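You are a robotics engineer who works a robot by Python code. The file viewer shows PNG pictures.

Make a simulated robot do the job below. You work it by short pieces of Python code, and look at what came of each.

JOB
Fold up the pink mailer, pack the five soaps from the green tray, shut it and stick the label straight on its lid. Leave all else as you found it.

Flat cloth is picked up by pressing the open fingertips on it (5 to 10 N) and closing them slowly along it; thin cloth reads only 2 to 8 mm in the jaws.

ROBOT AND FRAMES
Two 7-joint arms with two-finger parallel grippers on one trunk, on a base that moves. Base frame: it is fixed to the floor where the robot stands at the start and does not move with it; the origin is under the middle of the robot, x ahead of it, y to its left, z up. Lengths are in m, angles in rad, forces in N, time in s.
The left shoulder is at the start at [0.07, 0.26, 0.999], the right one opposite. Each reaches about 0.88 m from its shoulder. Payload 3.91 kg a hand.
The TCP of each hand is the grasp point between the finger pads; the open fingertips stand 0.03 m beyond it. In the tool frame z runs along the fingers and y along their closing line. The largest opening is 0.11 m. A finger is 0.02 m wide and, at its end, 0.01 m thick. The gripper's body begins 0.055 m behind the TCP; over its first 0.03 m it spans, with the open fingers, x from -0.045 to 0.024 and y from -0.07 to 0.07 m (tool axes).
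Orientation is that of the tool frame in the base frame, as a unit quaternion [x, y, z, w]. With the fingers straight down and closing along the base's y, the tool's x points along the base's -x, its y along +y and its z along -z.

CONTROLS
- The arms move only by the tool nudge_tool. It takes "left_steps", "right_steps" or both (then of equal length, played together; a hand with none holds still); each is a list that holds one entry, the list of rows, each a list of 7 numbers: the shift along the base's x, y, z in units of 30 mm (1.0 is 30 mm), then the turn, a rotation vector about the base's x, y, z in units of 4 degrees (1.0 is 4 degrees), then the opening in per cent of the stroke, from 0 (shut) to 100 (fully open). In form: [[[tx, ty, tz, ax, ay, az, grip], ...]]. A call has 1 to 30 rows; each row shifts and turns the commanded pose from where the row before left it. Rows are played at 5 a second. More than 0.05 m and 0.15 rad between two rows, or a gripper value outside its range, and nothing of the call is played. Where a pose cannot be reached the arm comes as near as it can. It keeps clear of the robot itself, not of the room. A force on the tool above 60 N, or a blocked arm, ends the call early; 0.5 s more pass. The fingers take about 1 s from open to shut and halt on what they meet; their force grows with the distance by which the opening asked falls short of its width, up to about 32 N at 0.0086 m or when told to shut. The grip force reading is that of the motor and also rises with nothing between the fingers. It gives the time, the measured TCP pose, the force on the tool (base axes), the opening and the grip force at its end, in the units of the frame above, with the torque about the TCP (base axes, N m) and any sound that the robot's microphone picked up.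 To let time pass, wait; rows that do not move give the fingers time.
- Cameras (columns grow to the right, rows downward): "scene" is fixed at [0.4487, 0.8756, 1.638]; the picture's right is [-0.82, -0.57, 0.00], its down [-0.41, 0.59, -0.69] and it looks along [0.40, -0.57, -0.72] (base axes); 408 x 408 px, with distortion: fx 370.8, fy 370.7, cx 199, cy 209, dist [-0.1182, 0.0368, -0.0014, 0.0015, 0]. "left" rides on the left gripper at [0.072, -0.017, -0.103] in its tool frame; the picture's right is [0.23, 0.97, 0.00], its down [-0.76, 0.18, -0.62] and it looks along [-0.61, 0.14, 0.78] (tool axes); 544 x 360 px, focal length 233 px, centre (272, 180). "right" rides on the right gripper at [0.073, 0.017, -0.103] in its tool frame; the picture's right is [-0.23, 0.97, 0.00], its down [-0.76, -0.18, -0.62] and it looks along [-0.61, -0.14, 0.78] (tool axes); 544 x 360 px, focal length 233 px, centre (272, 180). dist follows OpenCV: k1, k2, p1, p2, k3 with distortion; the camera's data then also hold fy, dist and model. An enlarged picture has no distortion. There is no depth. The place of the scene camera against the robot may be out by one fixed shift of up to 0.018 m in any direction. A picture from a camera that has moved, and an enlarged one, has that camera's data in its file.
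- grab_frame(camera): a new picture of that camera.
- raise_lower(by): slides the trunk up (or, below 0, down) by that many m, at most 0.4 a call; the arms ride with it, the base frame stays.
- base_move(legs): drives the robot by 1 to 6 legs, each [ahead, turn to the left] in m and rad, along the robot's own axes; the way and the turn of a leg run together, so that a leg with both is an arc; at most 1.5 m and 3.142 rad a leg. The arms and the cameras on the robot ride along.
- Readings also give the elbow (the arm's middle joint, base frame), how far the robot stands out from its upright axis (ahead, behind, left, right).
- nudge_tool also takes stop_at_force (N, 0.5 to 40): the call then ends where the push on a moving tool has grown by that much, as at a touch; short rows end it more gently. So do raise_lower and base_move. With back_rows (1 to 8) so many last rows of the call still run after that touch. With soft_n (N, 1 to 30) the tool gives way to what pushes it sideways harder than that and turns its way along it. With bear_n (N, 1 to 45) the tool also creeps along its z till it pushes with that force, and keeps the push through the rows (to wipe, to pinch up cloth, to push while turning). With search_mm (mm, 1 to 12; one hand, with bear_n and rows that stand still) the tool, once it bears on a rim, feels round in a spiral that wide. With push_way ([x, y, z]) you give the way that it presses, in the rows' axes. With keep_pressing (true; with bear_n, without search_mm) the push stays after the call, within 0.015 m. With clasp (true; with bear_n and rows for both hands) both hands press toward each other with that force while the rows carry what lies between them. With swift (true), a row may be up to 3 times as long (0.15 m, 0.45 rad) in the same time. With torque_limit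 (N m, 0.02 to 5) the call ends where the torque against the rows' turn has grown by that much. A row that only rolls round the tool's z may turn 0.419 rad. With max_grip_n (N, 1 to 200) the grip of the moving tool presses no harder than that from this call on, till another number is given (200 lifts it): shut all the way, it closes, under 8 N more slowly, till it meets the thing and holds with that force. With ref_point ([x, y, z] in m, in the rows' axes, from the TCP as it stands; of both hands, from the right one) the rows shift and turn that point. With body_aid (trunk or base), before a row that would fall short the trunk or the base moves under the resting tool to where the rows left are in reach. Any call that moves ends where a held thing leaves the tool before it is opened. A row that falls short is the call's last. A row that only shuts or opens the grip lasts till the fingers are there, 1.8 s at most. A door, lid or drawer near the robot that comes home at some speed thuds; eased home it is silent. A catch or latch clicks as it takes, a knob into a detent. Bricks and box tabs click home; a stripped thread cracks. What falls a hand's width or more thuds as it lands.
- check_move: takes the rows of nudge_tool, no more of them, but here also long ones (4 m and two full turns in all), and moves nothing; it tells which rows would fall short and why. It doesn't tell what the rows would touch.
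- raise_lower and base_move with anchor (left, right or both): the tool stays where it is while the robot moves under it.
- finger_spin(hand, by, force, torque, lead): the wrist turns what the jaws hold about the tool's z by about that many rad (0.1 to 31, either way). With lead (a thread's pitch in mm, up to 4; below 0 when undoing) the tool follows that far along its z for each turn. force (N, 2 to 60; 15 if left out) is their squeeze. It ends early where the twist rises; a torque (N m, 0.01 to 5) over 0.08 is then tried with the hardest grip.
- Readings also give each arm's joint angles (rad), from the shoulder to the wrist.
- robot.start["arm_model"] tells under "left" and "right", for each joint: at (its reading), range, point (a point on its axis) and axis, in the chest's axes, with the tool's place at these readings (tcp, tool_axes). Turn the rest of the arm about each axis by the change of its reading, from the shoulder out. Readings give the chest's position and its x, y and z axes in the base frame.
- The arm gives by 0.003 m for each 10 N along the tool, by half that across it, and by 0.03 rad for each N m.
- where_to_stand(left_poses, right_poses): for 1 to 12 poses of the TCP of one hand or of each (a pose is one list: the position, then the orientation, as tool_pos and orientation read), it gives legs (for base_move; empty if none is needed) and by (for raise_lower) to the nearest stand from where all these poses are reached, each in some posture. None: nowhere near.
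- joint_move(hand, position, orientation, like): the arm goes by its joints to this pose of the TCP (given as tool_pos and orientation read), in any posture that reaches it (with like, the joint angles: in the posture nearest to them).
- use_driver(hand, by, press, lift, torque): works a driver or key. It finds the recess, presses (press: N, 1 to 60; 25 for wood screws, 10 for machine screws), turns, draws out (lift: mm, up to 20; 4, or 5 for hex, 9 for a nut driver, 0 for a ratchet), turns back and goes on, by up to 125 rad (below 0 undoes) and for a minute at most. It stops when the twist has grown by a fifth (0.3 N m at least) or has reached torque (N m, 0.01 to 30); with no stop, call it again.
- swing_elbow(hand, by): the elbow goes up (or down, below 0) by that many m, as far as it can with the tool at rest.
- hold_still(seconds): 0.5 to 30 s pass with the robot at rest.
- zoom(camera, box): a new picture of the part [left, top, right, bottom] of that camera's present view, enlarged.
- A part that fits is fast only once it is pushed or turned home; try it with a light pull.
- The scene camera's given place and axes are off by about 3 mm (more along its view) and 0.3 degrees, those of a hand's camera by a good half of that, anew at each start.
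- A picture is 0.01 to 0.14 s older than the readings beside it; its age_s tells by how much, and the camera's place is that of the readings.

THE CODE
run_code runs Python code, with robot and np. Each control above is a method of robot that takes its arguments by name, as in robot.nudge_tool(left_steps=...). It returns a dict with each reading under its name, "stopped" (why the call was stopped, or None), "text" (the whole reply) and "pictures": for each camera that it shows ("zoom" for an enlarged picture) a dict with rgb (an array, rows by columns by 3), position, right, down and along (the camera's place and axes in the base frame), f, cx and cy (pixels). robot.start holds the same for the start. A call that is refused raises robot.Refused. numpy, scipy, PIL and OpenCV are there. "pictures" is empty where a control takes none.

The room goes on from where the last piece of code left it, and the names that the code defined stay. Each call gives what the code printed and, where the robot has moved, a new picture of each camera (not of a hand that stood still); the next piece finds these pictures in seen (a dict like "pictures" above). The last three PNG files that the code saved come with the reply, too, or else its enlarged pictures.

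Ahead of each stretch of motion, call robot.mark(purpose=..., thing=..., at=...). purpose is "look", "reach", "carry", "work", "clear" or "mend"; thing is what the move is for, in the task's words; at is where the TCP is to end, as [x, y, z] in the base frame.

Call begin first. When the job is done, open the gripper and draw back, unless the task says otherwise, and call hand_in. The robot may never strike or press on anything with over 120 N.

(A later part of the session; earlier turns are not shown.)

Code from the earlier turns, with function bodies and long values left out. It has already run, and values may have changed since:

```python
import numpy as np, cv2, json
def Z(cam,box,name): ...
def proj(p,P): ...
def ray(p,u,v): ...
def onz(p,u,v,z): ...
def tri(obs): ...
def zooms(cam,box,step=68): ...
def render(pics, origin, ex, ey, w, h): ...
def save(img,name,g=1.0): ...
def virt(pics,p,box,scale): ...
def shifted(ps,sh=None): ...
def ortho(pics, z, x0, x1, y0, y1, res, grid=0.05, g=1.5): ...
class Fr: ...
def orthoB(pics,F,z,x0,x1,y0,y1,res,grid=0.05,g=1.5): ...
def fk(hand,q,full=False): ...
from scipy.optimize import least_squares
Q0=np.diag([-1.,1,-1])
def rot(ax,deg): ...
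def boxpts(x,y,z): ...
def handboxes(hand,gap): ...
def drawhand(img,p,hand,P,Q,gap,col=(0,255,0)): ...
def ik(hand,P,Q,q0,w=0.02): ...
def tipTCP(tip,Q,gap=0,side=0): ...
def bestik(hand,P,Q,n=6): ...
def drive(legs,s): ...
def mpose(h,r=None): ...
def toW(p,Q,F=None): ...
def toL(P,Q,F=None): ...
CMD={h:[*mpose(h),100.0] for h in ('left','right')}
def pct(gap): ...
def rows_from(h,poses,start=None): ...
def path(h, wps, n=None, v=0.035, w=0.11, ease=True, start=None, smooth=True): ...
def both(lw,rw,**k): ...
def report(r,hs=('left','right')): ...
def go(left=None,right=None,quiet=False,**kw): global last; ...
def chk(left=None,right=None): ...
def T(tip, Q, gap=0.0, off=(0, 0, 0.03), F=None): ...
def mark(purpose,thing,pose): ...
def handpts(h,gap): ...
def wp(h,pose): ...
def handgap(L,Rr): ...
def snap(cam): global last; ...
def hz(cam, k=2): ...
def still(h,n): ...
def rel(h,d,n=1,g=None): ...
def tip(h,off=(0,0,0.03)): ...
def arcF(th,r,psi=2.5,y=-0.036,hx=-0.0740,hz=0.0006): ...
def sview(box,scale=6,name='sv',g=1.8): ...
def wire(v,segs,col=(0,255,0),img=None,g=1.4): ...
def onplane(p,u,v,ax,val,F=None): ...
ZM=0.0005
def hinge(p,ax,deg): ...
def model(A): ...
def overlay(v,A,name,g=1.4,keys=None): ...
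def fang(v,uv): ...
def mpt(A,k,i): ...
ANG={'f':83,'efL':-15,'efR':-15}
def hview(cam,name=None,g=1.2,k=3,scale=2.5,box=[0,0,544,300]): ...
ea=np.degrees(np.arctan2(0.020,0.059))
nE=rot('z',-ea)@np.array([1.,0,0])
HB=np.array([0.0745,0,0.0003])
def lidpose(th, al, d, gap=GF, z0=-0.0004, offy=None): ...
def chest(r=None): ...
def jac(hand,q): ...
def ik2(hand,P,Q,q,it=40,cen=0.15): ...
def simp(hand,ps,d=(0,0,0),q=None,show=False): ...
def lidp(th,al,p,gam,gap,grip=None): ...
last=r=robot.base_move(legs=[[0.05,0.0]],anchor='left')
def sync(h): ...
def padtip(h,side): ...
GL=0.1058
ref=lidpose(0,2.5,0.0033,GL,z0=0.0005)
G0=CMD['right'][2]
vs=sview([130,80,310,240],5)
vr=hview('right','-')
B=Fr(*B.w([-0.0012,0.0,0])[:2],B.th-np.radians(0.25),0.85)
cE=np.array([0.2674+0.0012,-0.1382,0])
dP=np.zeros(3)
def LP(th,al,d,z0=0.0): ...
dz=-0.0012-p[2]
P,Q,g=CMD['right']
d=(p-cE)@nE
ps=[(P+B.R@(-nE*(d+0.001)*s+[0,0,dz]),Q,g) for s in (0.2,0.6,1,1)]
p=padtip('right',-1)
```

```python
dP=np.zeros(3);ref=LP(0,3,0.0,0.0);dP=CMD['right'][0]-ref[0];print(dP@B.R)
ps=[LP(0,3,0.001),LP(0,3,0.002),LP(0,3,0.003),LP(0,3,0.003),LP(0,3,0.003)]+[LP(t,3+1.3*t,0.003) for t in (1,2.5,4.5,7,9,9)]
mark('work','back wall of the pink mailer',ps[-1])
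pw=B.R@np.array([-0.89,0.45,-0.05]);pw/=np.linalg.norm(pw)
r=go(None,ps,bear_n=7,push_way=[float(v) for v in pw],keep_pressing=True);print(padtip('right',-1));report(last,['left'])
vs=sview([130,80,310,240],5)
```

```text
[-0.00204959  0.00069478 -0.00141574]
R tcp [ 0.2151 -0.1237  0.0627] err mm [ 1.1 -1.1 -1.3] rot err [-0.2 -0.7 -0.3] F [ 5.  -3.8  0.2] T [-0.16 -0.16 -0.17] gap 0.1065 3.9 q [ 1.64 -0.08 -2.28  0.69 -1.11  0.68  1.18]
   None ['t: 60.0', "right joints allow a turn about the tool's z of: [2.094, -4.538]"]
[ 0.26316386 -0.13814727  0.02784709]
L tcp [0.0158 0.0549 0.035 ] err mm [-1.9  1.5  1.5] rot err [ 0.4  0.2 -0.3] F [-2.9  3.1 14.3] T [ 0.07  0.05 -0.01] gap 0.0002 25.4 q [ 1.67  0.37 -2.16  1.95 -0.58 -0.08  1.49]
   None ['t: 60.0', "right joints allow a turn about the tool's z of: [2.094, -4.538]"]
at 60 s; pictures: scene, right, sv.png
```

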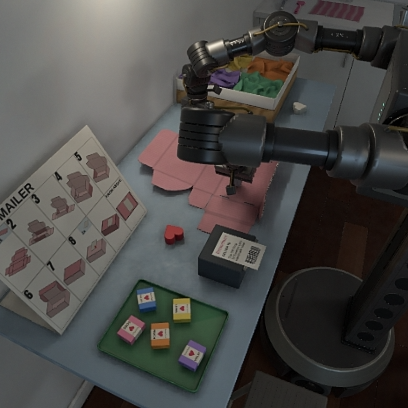

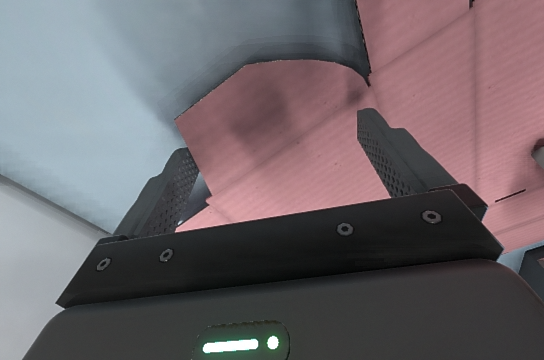

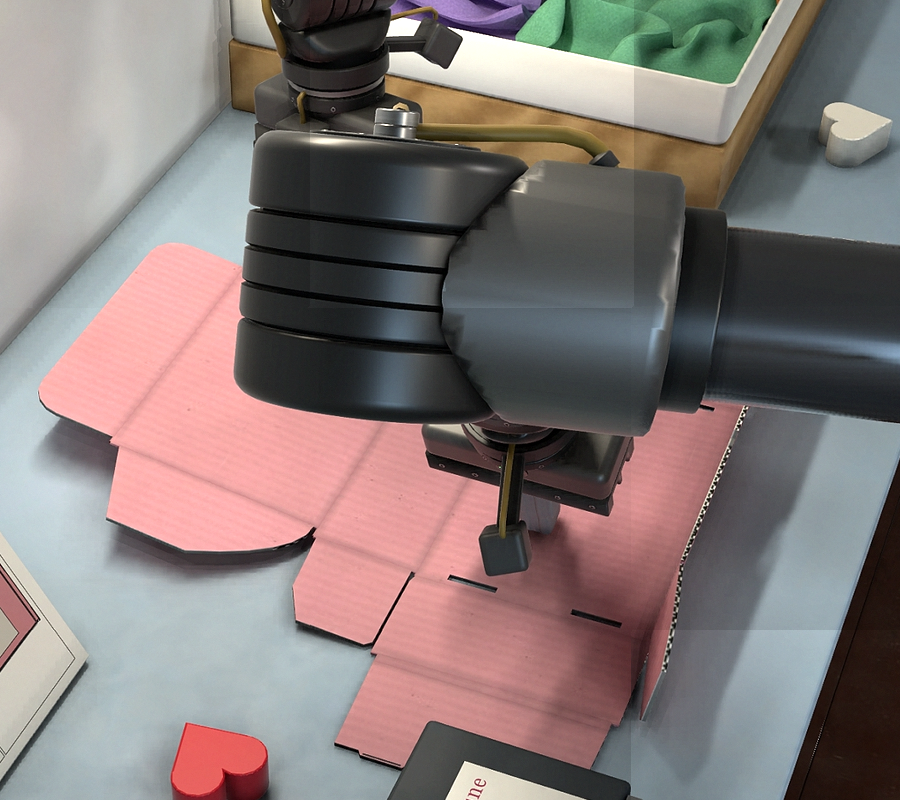

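```python
vs=sview([130,115,270,225],9,'sv')
vr=hview('right')
```

```text
at 60 s; pictures: sv.png, right.png
```

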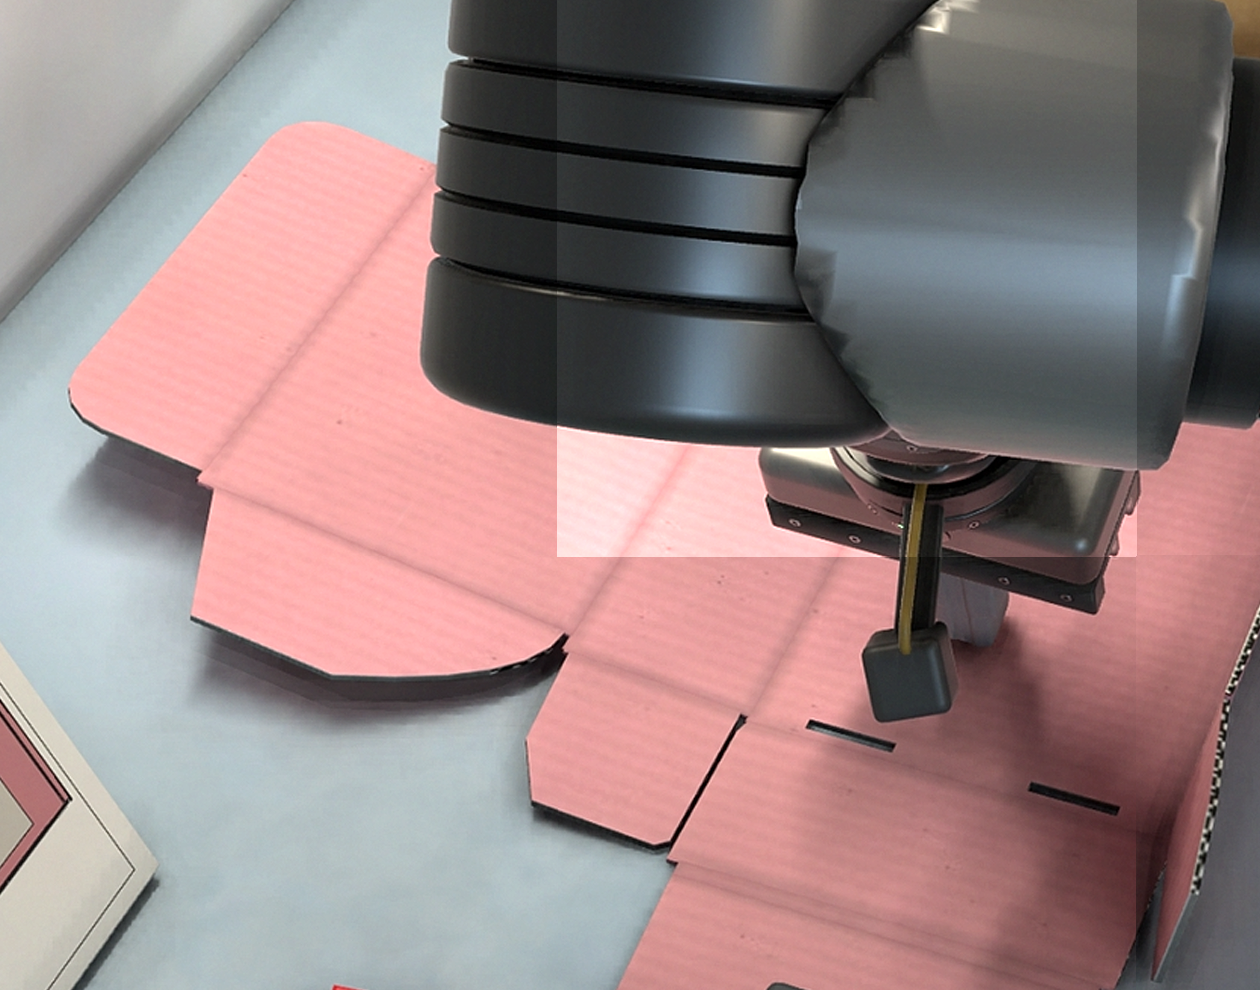

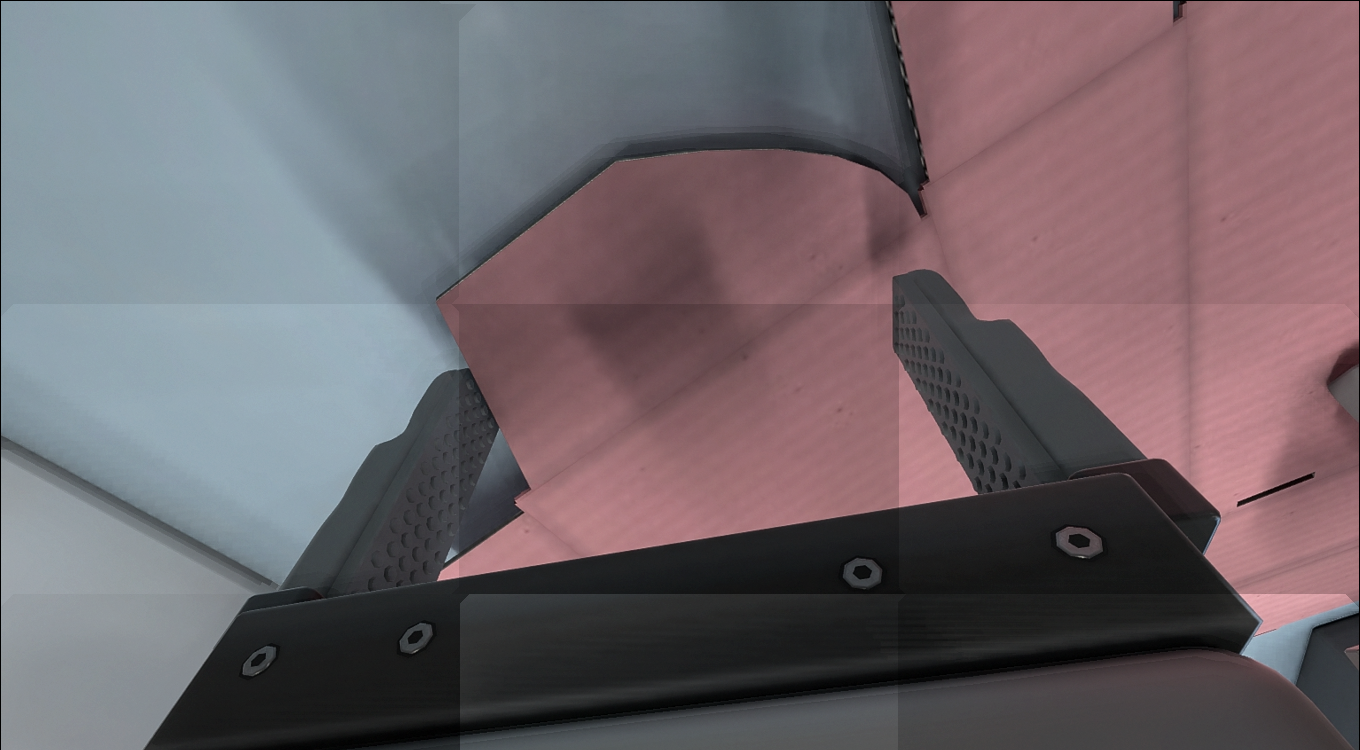

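```python
def frames(A):
    g=lambda k:A.get(k,0);a=0.0745;M={'base':np.eye(4)}
    M['f']=hinge([-a,0,ZM],'y',g('f'));M['b']=hinge([a,0,ZM],'y',-g('b'))
    M['l']=M['b']@hinge([.1425,0,ZM],'y',-g('l'));M['t']=M['l']@hinge([.287,0,ZM],'y',-g('t'))
    for s,n in ((1,'L'),(-1,'R')):
        for w in 'fb': M['e'+w+n]=M[w]@hinge([0,s*.112,ZM],'x',s*g('e'+w+n))
        M['d'+n]=M['l']@hinge([0,s*.104,ZM],'x',s*g('d'+n))
        M['o'+n]=hinge([0,s*.115,ZM],'x',s*g('o'+n));M['s'+n]=M['o'+n]@hinge([0,s*.184,ZM],'x',s*g('s'+n));M['i'+n]=M['s'+n]@hinge([0,s*.191,ZM],'x',s*g('i'+n))
    return M
def fpt(A,k,p,M=None):
    M=M or frames(A);p=list(p)
    if len(p)==2:p=p+[0.0018]
    return (M[k]@np.r_[p,1])[:3]
def fit(obs,keys,A,pose=True,apply=True):
    global B
    def un(x):
        A2=dict(A);A2.update({k:x[3+i] for i,k in enumerate(keys)})
        F=Fr(*B.w([x[0]*1e-3,x[1]*1e-3,0])[:2],B.th+np.radians(x[2]),0.85);return A2,F
    def f(x):
        A2,F=un(x);M=frames(A2);o=[]
        for v,uv,k,p in obs:
            X=F.w(fpt(A2,k,p,M));z=(X-v['position'])@v['along']
            o+=list((proj(v,X)[0]-uv)*z/v['f']*1000)
        return np.r_[o,x[:3]*(0.02 if pose else 100)]
    s=least_squares(f,[0,0,0]+[A.get(k,0) for k in keys])
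    A2,F=un(s.x);print('pose',s.x[:3].round(2),{k:round(A2[k],1) for k in keys},'res mm',s.fun[:-3].round(1))
    if apply: B=F;A.update(A2)
    return A2
obs=[(vs,(851,735),'base',(0.039,0.1087)),(vs,(1074,799),'base',(-0.039,0.1087)),(vs,(669,859),'base',(0.075,0.184)),
(vs,(531,800),'ebL',(0.1255,0.181)),(vs,(525,739),'ebL',(0.138,0.157)),(vs,(191,616),'dL',(0.2595,0.163)),(vs,(331,675),'dL',(0.206,0.163)),(vs,(197,481),'l',(0.287,0.104)),
(vr,(438,299),'dR',(0.2595,-0.163)),(vr,(618,160),'dR',(0.206,-0.163)),(vr,(515,500),'l',(0.287,-0.104)),(vr,(920,188),'b',(0.1425,-0.112)),(vr,(1178,20),'base',(0.0755,-0.112))]
fit(obs,['b','l','dR'],ANG)
```

```text
pose [-3.18  0.37 -0.26] {'b': np.float64(4.7), 'l': np.float64(5.0), 'dR': np.float64(0.6)} res mm [-0.  -0.2 -0.  -0.8  0.1 -1.1 -0.2 -0.3 -0.2  0.1 -0.3 -0.3  0.7 -0.
  0.  -0.3  0.8 -0.1  0.3  0.2  1.  -0.6  0.2 -0.2 -0.9  0.8]
at 60 s; pictures: none, as the robot has not moved
```

```python
cE=np.array([0.2674+0.0008,-0.1382,0]);dP=np.zeros(3)
p=padtip('right',-1);th0=np.degrees(np.arctan2(p[2],p[0]-HB[0]));print(p,th0)
ref=LP(th0,14.7,0.0);dP=CMD['right'][0]-ref[0];print(dP@B.R)
ps=[LP(t,a,d) for t,a,d in ((10,17,0.0),(13,22,0.0003),(16.5,27,0.0006),(20,32,0.001),(23,36,0.001),(25,39,0.001))]
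nxt=[LP(t,a,0.002) for t,a in ((30,46),(35,52),(40,58),(50,70))]
print(simp('right',ps+nxt)[:2]);chk(None,ps+nxt)
def pway(th):
    v=B.R@rot('y',-th)@np.array([-0.93,0.37,0]);return [float(x) for x in v/np.linalg.norm(v)]
mark('work','back wall of the pink mailer',ps[-1])
r=go(None,ps,bear_n=4.0,push_way=pway(17),keep_pressing=True);print(padtip('right',-1));report(last,['left'])
vs=sview([130,95,270,225],8,'sv');vr=hview('right')
```

```text
[ 0.2669667  -0.13732053  0.02784709] 8.232721953031687
[-0.00051636  0.00116173 -0.00113747]
(np.float64(0.0), np.float64(0.2))
every row is in reach
R tcp [ 0.2065 -0.1287  0.1233] err mm [0.7 0.8 0.5] rot err [-0.6 -0.5 -0.3] F [ 6.1 -5.3  1.3] T [-0.19 -0.23 -0.27] gap 0.1066 3.6 q [ 1.73 -0.05 -2.32  0.69 -1.16  0.96  1.08]
   None ['t: 61.6', "right joints allow a turn about the tool's z of: [2.269, -4.538]"]
[ 0.25012823 -0.13666869  0.081224  ]
L tcp [0.0185 0.0547 0.035 ] err mm [-2.2  1.5  1.5] rot err [ 0.3  0.3 -0.3] F [-1.9  4.3 15.1] T [ 0.03  0.08 -0.07] gap 0.0002 24.7 q [ 1.67  0.37 -2.16  1.95 -0.58 -0.08  1.49]
   None ['t: 61.6', "right joints allow a turn about the tool's z of: [2.269, -4.538]"]
at 62 s; pictures: scene, right, sv.png, right.png
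```

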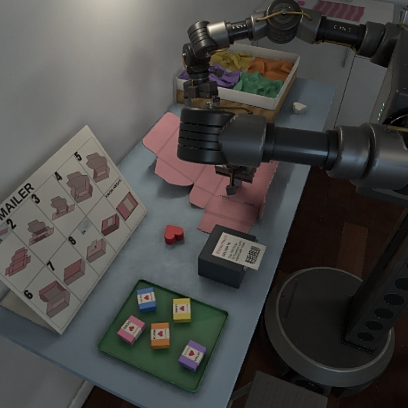

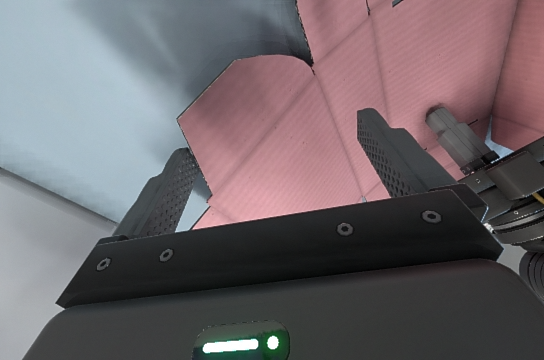

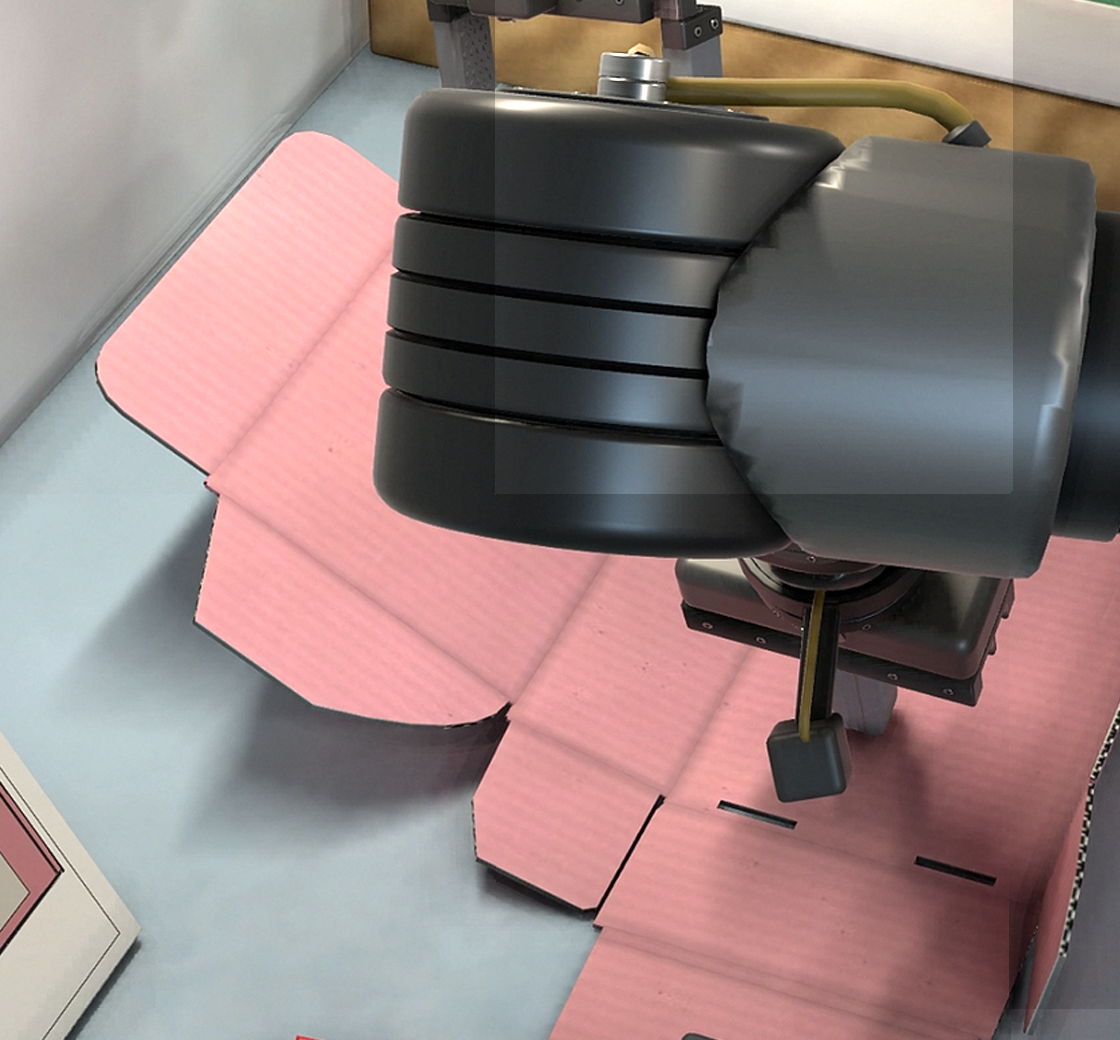

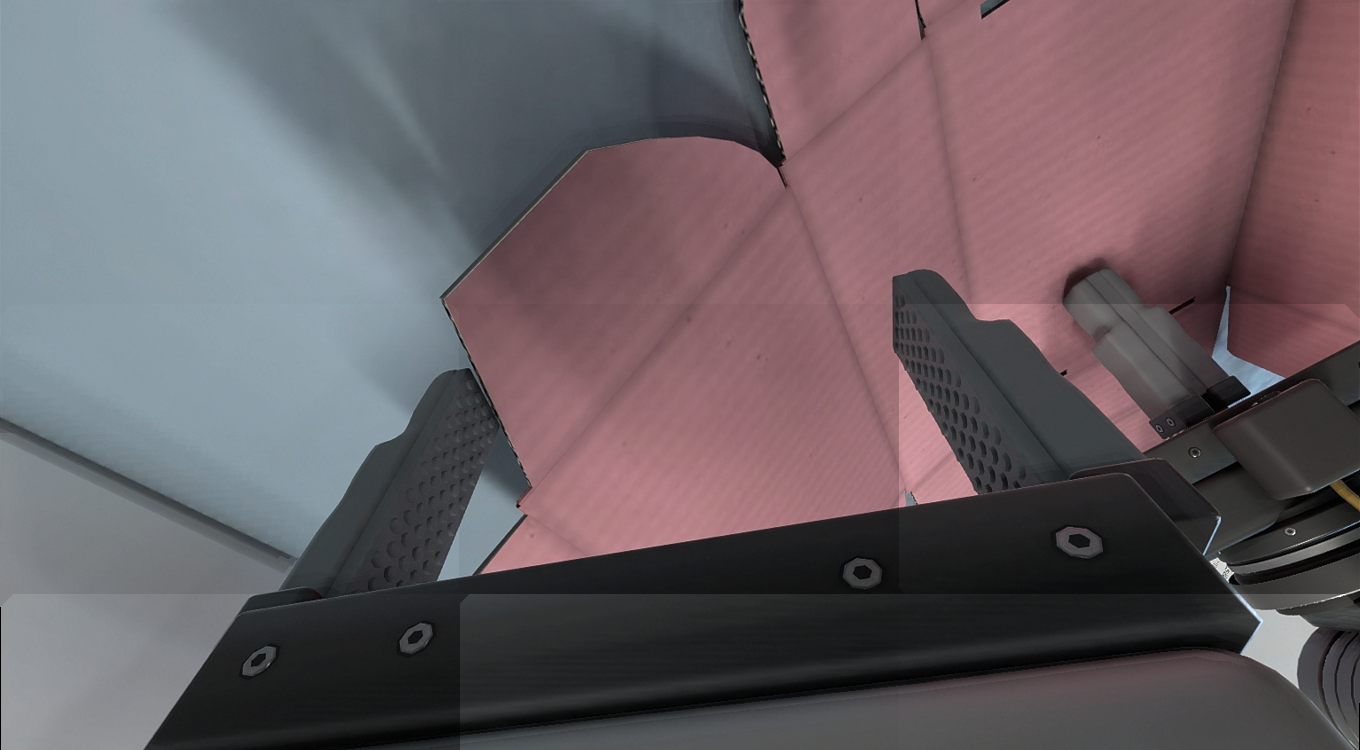

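```python
obs=[(vs,(757,814),'base',(0.039,0.1087)),(vs,(955,871),'base',(-0.039,0.1087)),(vs,(595,924),'base',(0.075,0.184)),
(vs,(477,857),'ebL',(0.1255,0.181)),(vs,(472,800),'ebL',(0.138,0.157)),(vs,(195,620),'dL',(0.2595,0.163)),(vs,(314,704),'dL',(0.206,0.163)),(vs,(206,483),'l',(0.287,0.104)),
(vr,(443,299),'dR',(0.2595,-0.163)),(vr,(588,151),'dR',(0.206,-0.163)),(vr,(518,504),'l',(0.287,-0.104)),(vr,(780,165),'b',(0.1425,-0.112)),(vr,(923,38),'base',(0.0755,-0.112))]
fit(obs,['b','l','dR'],ANG)
p=padtip('right',-1);print(p,(np.linalg.inv(frames(ANG)['dR'])@np.r_[p,1])[:3],cE)
```

```text
pose [-1.09  1.12 -0.16] {'b': np.float64(15.3), 'l': np.float64(13.4), 'dR': np.float64(4.0)} res mm [ 0.2  0.4  0.2 -0.1  0.2 -0.5 -0.2 -0.4 -0.  -0.6  0.  -0.   0.3  0.2
  0.  -0.1  0.5 -0.4 -0.2  0.1  0.6 -1.1  0.2 -0.2 -1.5  1.3]
[ 0.25161316 -0.13707191  0.081224  ] [ 0.27047584 -0.13709278 -0.00035172] [ 0.2682 -0.1382  0.    ]
at 62 s; pictures: none, as the robot has not moved
```

```python
z=robot.zoom(camera='right',box=[160,130,250,190])
z=robot.zoom(camera='scene',box=[165,90,215,140])
```

```text
at 62 s; pictures: 438_zoom.png, 439_zoom.png
```

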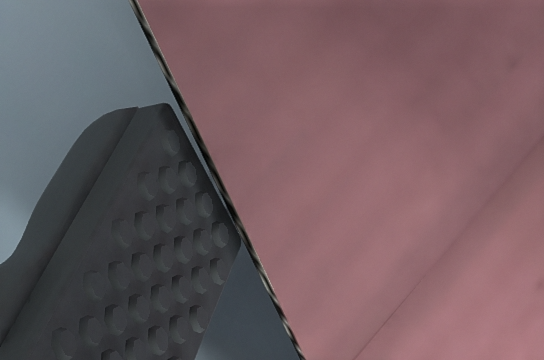

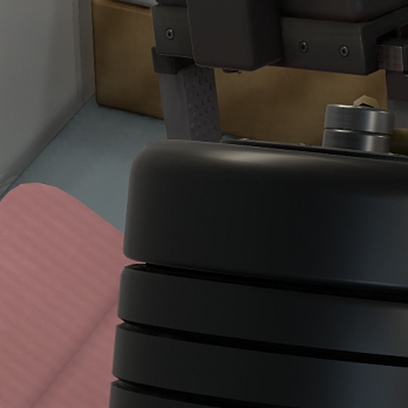

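```python
dP=np.zeros(3);sync('right');CMD['right'][1]=LP(25,39,0)[1]
p=padtip('right',-1);th0=np.degrees(np.arctan2(p[2],p[0]-HB[0]));print(p,th0)
ref=LP(th0,39,0.0);dP=CMD['right'][0]-ref[0];print(dP@B.R)
ps=[LP(t,a,0.0) for t,a in ((27,41),(31,44),(36,48),(41,52),(46,56),(50,59),(53,61),(53,61))]
print(simp('right',ps)[:2])
mark('work','back wall of the pink mailer',ps[-1])
r=go(None,ps,bear_n=5.5,push_way=pway(40),keep_pressing=True);print(padtip('right',-1));report(last,['left'])
vs=sview([130,75,290,225],7,'sv');vr=hview('right')
```

```text
[ 0.25161316 -0.13707191  0.081224  ] 24.636165122015665
[-4.50461199e-05  1.79264884e-03 -1.48151592e-04]
(np.float64(0.0), np.float64(0.251))
R tcp [ 0.141  -0.1348  0.1903] err mm [-2.1  1.8 -1.4] rot err [-0.3 -0.6  0.1] F [ 0.5 -0.9 -0.9] T [ 0.02 -0.    0.01] gap 0.1058 0.1 q [ 1.84  0.33 -1.86  1.4  -1.21  0.52  1.28]
   None ['t: 63.5', "right joints allow a turn about the tool's z of: [1.745, -4.712]"]
[ 0.18954921 -0.13464492  0.15372426]
L tcp [0.0194 0.0536 0.035 ] err mm [-2.2  1.5  1.5] rot err [ 0.1  0.2 -0.2] F [-1.4  2.7 14.3] T [ 0.05  0.06 -0.04] gap 0.0002 24.8 q [ 1.67  0.37 -2.16  1.95 -0.58 -0.08  1.49]
   None ['t: 63.5', "right joints allow a turn about the tool's z of: [1.745, -4.712]"]
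at 63 s; pictures: scene, right, sv.png, right.png
```

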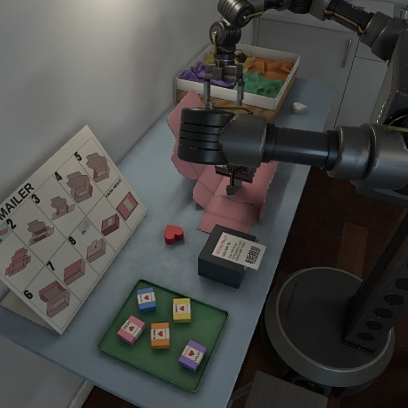

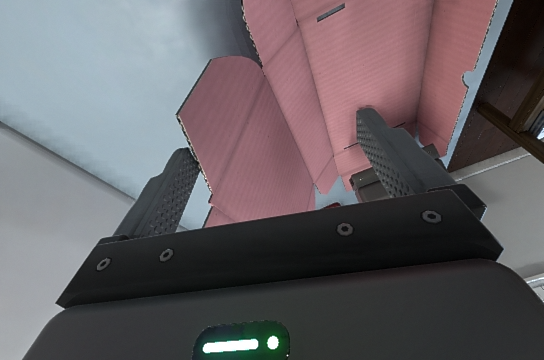

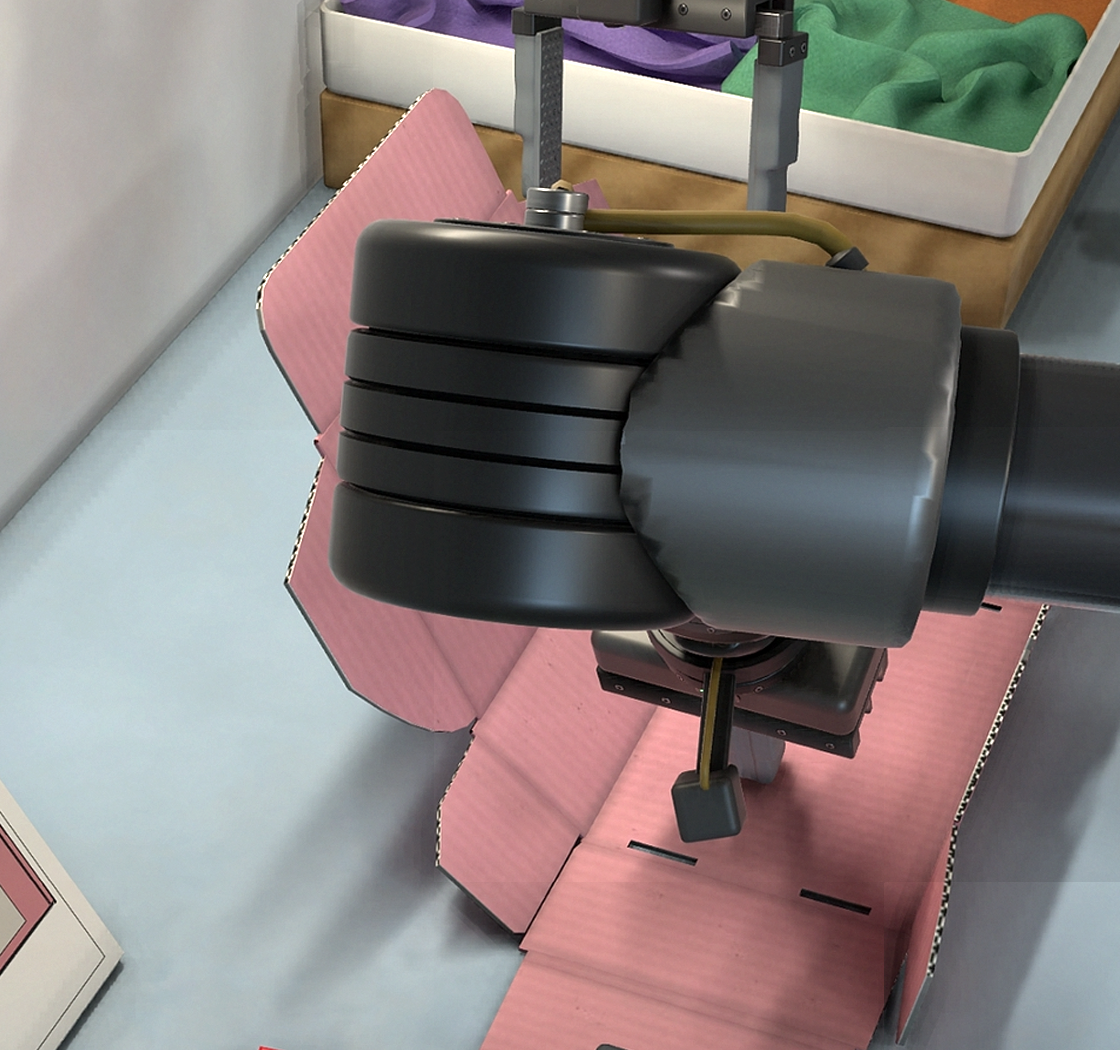

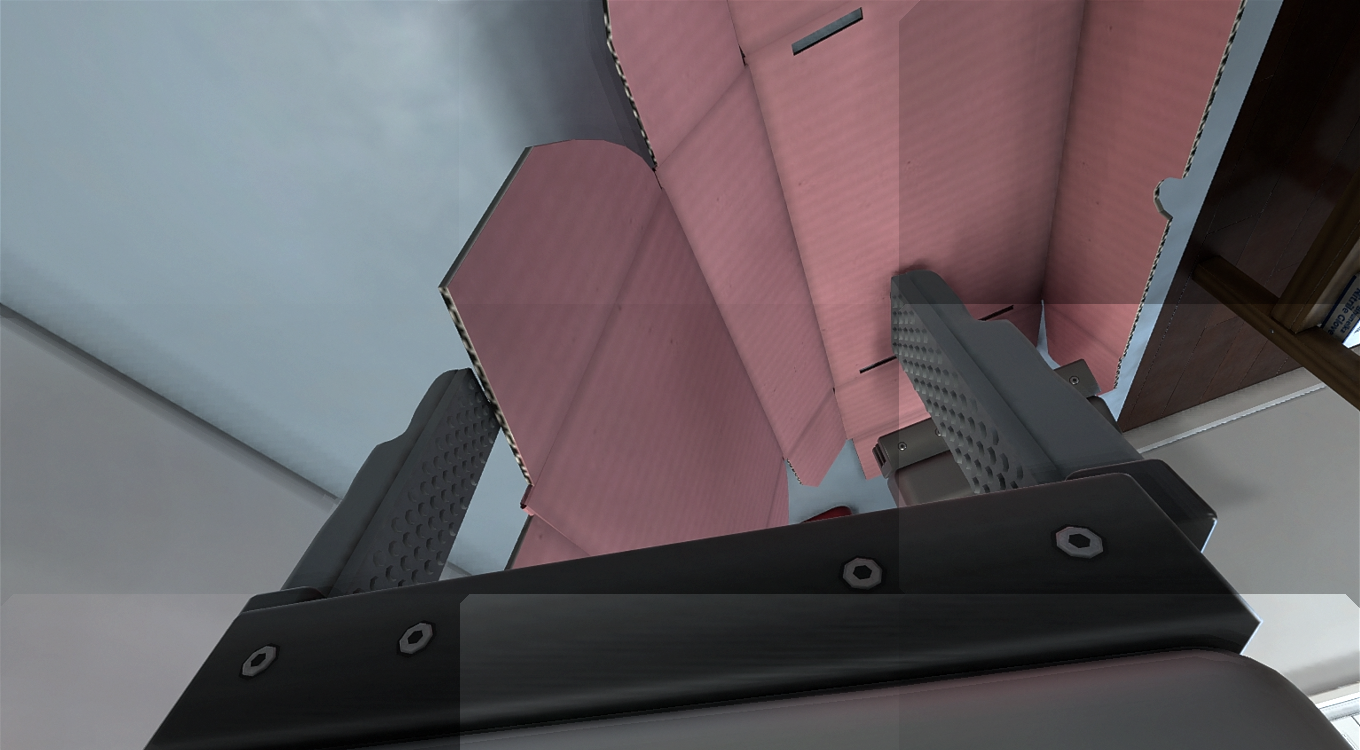

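```python
obs=[(vs,(662,853),'base',(0.039,0.1087)),(vs,(835,902),'base',(-0.039,0.1087)),(vs,(521,949),'base',(0.075,0.184)),
(vs,(440,865),'ebL',(0.1255,0.181)),(vs,(288,582),'dL',(0.2595,0.163)),(vs,(350,686),'dL',(0.206,0.163)),(vs,(316,440),'l',(0.287,0.104)),
(vr,(446,290),'dR',(0.2595,-0.163)),(vr,(531,148),'dR',(0.206,-0.163)),(vr,(525,506),'l',(0.287,-0.104)),(vr,(657,168),'b',(0.1425,-0.112)),(vr,(745,64),'base',(0.0755,-0.112)),(vr,(827,31),'base',(0.039,-0.1087))]
fit(obs,['b','l','dR'],ANG)
P,Q=mpose('right');g=last['right_finger_gap']
for sx in (1,-1):
    p=B.l(P+Q@np.array([sx*0.01,-g/2,0.03]));print((np.linalg.inv(frames(ANG)['dR'])@np.r_[p,1])[:3].round(4))
z=robot.zoom(camera='right',box=[160,130,250,190])
```

```text
pose [ 0.1   0.41 -0.06] {'b': np.float64(41.1), 'l': np.float64(18.7), 'dR': np.float64(4.1)} res mm [ 0.   0.3  0.2  0.2 -0.4 -0.6  0.  -1.  -0.3 -0.1  1.6  0.9 -0.2  0.6
 -0.5 -1.   0.4 -0.4  0.1 -1.6  0.5  0.3 -0.8  1.3 -0.7  0.6]
[ 0.2653 -0.1442 -0.0026]
[ 0.2716 -0.1252 -0.0019]
at 63 s; pictures: 460_zoom.png
```

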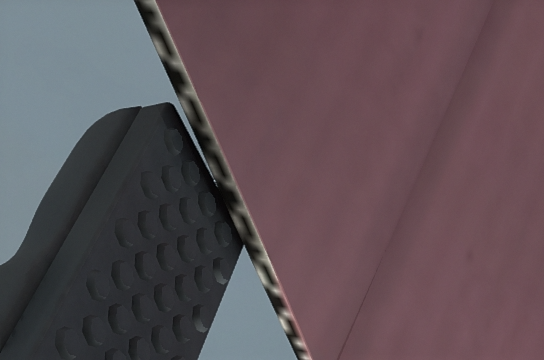

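```python
def boxcloud(A,skip=(),step=0.004):
    out=[]
    for k,p in model(A).items():
        if k.startswith('slot') or k in skip: continue
        o=p[0];u=p[1]-p[0];u/=np.linalg.norm(u)
        n=np.linalg.svd(p-p.mean(0))[2][2];v=np.cross(n,u)
        q=np.c_[(p-o)@u,(p-o)@v].astype(np.float32)
        gx=np.arange(q[:,0].min(),q[:,0].max(),step);gy=np.arange(q[:,1].min(),q[:,1].max(),step)
        pts=[(a,b) for a in gx for b in gy if cv2.pointPolygonTest(q*1000,(float(a*1000),float(b*1000)),False)>=0]
        for a,b in zip(q,np.roll(q,-1,0)):
            m=max(2,int(np.linalg.norm(b-a)/0.003));pts+=list(a+(b-a)*np.linspace(0,1,m)[:,None])
        pts=np.array(pts);out.append(o+pts[:,:1]*u+pts[:,1:]*v)
    return np.vstack(out)
def boxgap(h,pose,A,skip=('base',),zmax=1.0,cloud=None):
    # signed distance of the hand's blocks (those that begin behind tool z = zmax) to the box panels
    C=B.w(boxcloud(A,skip) if cloud is None else cloud);L=(C-pose[0])@pose[1];best=(9,None)
    for i,b in enumerate(handboxes(h,pose[2]/100*0.11)):
        if b[2][1]>zmax: continue
        lo=np.array([x[0] for x in b]);hi=np.array([x[1] for x in b]);d=np.maximum(lo-L,L-hi)
        s=(np.linalg.norm(np.maximum(d,0),axis=1)+np.minimum(d.max(1),0)).min()
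        if s<best[0]: best=(s,i)
    s=np.linalg.norm(L-[0,0,-0.19],axis=1).min()-0.062
    if s<best[0]: best=(s,'w')
    return round(float(best[0])*1000),best[1]
def lidq(b,l,al,p,gam,gap,grip=None):
    M=frames({'b':b,'l':l})['l']
    e=rot('z',-gam)@np.array([0,1.,0]);Ql=rot(e,al)@rot('z',90-gam)@Q0
    P,Q,g=T((M@np.r_[p,1])[:3],M[:3,:3]@Ql,gap,(0,-gap/2,0.03))
    return (P,Q,g if grip is None else grip)
def under(al,s,gam=ea):
    n=rot('z',-gam)@np.array([1.,0,0]);a=np.radians(al)
    return cE-n*s*np.sin(a)+np.array([0,0,0.0005-s*np.cos(a)])
print(toL(*lidq(41.1,18.7,54,under(54,0.001),ea,GL)[:2])[0],toL(*mpose('right'))[0])
pin=np.array([0.238,-0.122,-0.0005])
W1=[lidq(43,18,58,under(58,0.009),ea,GL,G0),lidq(49,17,72,under(72,0.019),24,0.088),lidq(56,16,85,under(85,0.028)+[0,0.002,0],40,0.055),lidq(62,15,90,pin,55,0.022)]
Rp=path('right',W1,v=0.018,w=0.1);print(len(Rp),simp('right',Rp)[:2],[round(handgap(CMD['left'],b),3) for b in Rp])
print(boxgap('left',CMD['left'],dict(ANG,b=65,l=18)),boxgap('right',Rp[-1],dict(ANG,b=62,l=15),zmax=-0.03))
QH2=rot('y',-18)@Q0;H2=T([-0.035,0.05,0.0055],QH2,0.08)
Lp=path('left',[T([0.012,0.042,0.03],rot('x',-20)@rot('z',-82)@Q0),T([-0.015,0.048,0.035],rot('y',-6)@rot('x',-8)@rot('z',-40)@Q0,0.04),T([-0.035,0.05,0.010],QH2,0.08)],w=0.13)
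cl=boxcloud(dict(ANG,b=62,l=15),('base',))
print(len(Lp),simp('left',Lp),[boxgap('left',p,ANG,cloud=cl) for p in Lp])
for b,l in ((95,3),(120,-22),(142,-44)): print(b,boxgap('left',H2,dict(ANG,b=b,l=l)),handgap(H2,lidq(b,l,90,pin,55,0.003)))
print(simp('right',Rp+[lidq(b,l,90,pin,55,0.003) for b,l in ((80,8),(95,3),(120,-22),(142,-44),(120,-38),(100,-30),(82,-22))],show=False))
```

```text
[ 0.13361532 -0.13574972  0.1776957 ] [ 0.14101793 -0.13504078  0.1903    ]
12 (np.float64(0.0), np.float64(0.336)) [np.float64(0.155), np.float64(0.151), np.float64(0.151), np.float64(0.156), np.float64(0.16), np.float64(0.163), np.float64(0.165), np.float64(0.167), np.float64(0.169), np.float64(0.169), np.float64(0.17), np.float64(0.17)]
(32, 8) (25, 6)
15 (np.float64(0.0917), np.float64(0.0), array([ 1.17861442,  0.33698486, -1.50267598,  1.9841207 , -1.46608   ,
       -0.60794578,  3.00197   ])) [(44, 8), (53, 8), (51, 8), (49, 8), (48, 8), (45, 5), (39, 5), (34, 5), (30, 5), (26, 5), (23, 5), (20, 5), (17, 6), (13, 6), (12, 2)]
95 (10, 8) 0.15212040894216897
120 (10, 8) 0.13503374765579954
142 (10, 8) 0.12459789718228813
(np.float64(0.0), np.float64(0.336), array([ 1.50687351,  0.5346626 , -1.6447411 ,  1.19505897, -0.98197422,
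        0.96697816,  1.16349441]))
at 63 s; pictures: none, as the robot has not moved
```

```python
clA=boxcloud(dict(ANG,b=142,l=-44,dR=0),('base',))
for yaw in (-30,-45,-60):
  for tl in (12,20):
    for cx,gp in ((-0.028,0.06),(-0.03,0.04)):
        Qh=rot('z',yaw)@rot('y',-tl)@Q0;H=T([cx,0.05,0.005],Qh,gp)
        Lp=path('left',[T([0.008,0.043,0.022],rot('x',-22)@rot('z',-85)@Q0,0.01),H])
        s=simp('left',Lp)
        print(yaw,tl,cx,gp,s[:2],s[2].round(2),boxgap('left',H,ANG,cloud=clA))
```

```text
-30 12 -0.028 0.06 (np.float64(0.0), np.float64(0.0)) [ 1.47  0.19 -1.78  2.13 -1.4  -0.42  3.  ] (1, 9)
-30 12 -0.03 0.04 (np.float64(0.0005), np.float64(0.0)) [ 1.42  0.2  -1.72  2.13 -1.47 -0.43  3.  ] (3, 9)
-30 20 -0.028 0.06 (np.float64(0.0084), np.float64(0.0)) [ 1.37  0.24 -1.72  2.2  -1.47 -0.61  3.  ] (0, 6)
-30 20 -0.03 0.04 (np.float64(0.0095), np.float64(0.0)) [ 1.37  0.24 -1.72  2.21 -1.47 -0.61  3.  ] (1, 6)
-45 12 -0.028 0.06 (np.float64(0.0), np.float64(0.306)) [ 1.58  0.2  -1.94  2.14 -1.16 -0.37  2.69] (-6, 'w')
-45 12 -0.03 0.04 (np.float64(0.0), np.float64(0.305)) [ 1.58  0.2  -1.94  2.14 -1.16 -0.38  2.7 ] (-4, 'w')
-45 20 -0.028 0.06 (np.float64(0.0), np.float64(0.286)) [ 1.53  0.26 -1.93  2.23 -1.14 -0.57  2.68] (-2, 6)
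-45 20 -0.03 0.04 (np.float64(0.0), np.float64(0.28)) [ 1.53  0.26 -1.93  2.23 -1.14 -0.58  2.69] (1, 6)
-60 12 -0.028 0.06 (np.float64(0.0), np.float64(0.339)) [ 1.56  0.25 -1.91  2.12 -1.13 -0.34  2.36] (-16, 'w')
-60 12 -0.03 0.04 (np.float64(0.0), np.float64(0.338)) [ 1.56  0.25 -1.92  2.13 -1.13 -0.34  2.36] (-14, 'w')
-60 20 -0.028 0.06 (np.float64(0.0), np.float64(0.315)) [ 1.48  0.36 -1.85  2.2  -1.09 -0.5   2.27] (-2, 6)
-60 20 -0.03 0.04 (np.float64(0.0), np.float64(0.309)) [ 1.48  0.35 -1.86  2.2  -1.09 -0.5   2.28] (3, 8)
at 63 s; pictures: none, as the robot has not moved
```

```python
sync('right')
print(toL(*lidq(41.1,18.7,68,under(68,0.001),ea,GL)[:2])[0],toL(*mpose('right'))[0])
W1=[lidq(43.5,18,71,under(71,0.010)+[0,0,0.001],ea,GL,G0),lidq(49,17,79,under(79,0.020)+[0,0,0.001],26,0.085),lidq(56,16,87,under(87,0.028)+[0,0.006,0.001],41,0.052),lidq(62,15,90,pin,55,0.020)]
Rp=path('right',W1,v=0.016,w=0.09);print(len(Rp));chk(None,Rp)
mark('work','back wall of the pink mailer',Rp[-1])
r=go(None,Rp)
vs=sview([130,60,290,225],6,'-')
vr=hview('right');ANG.update(b=62,l=15);overlay(vr,ANG,'b');overlay(vs,ANG,'a')
```

```text
[ 0.1405607  -0.14047028  0.18976592] [ 0.14101793 -0.13504078  0.1903    ]
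10
every row is in reach
R tcp [ 0.1237 -0.1483  0.1754] err mm [ 0.7 -1.7  3. ] rot err [0.1 0.  0.4] F [ 1.8  1.3 -0.9] T [-0.03 -0.   -0.02] gap 0.0204 0.7 q [ 1.49  0.69 -1.57  1.51 -0.83  0.69  1.14]
   None ['t: 65.9', "right joints allow a turn about the tool's z of: [2.094, -4.712]"]
at 66 s; pictures: scene, right, right.png, b.png, a.png
```

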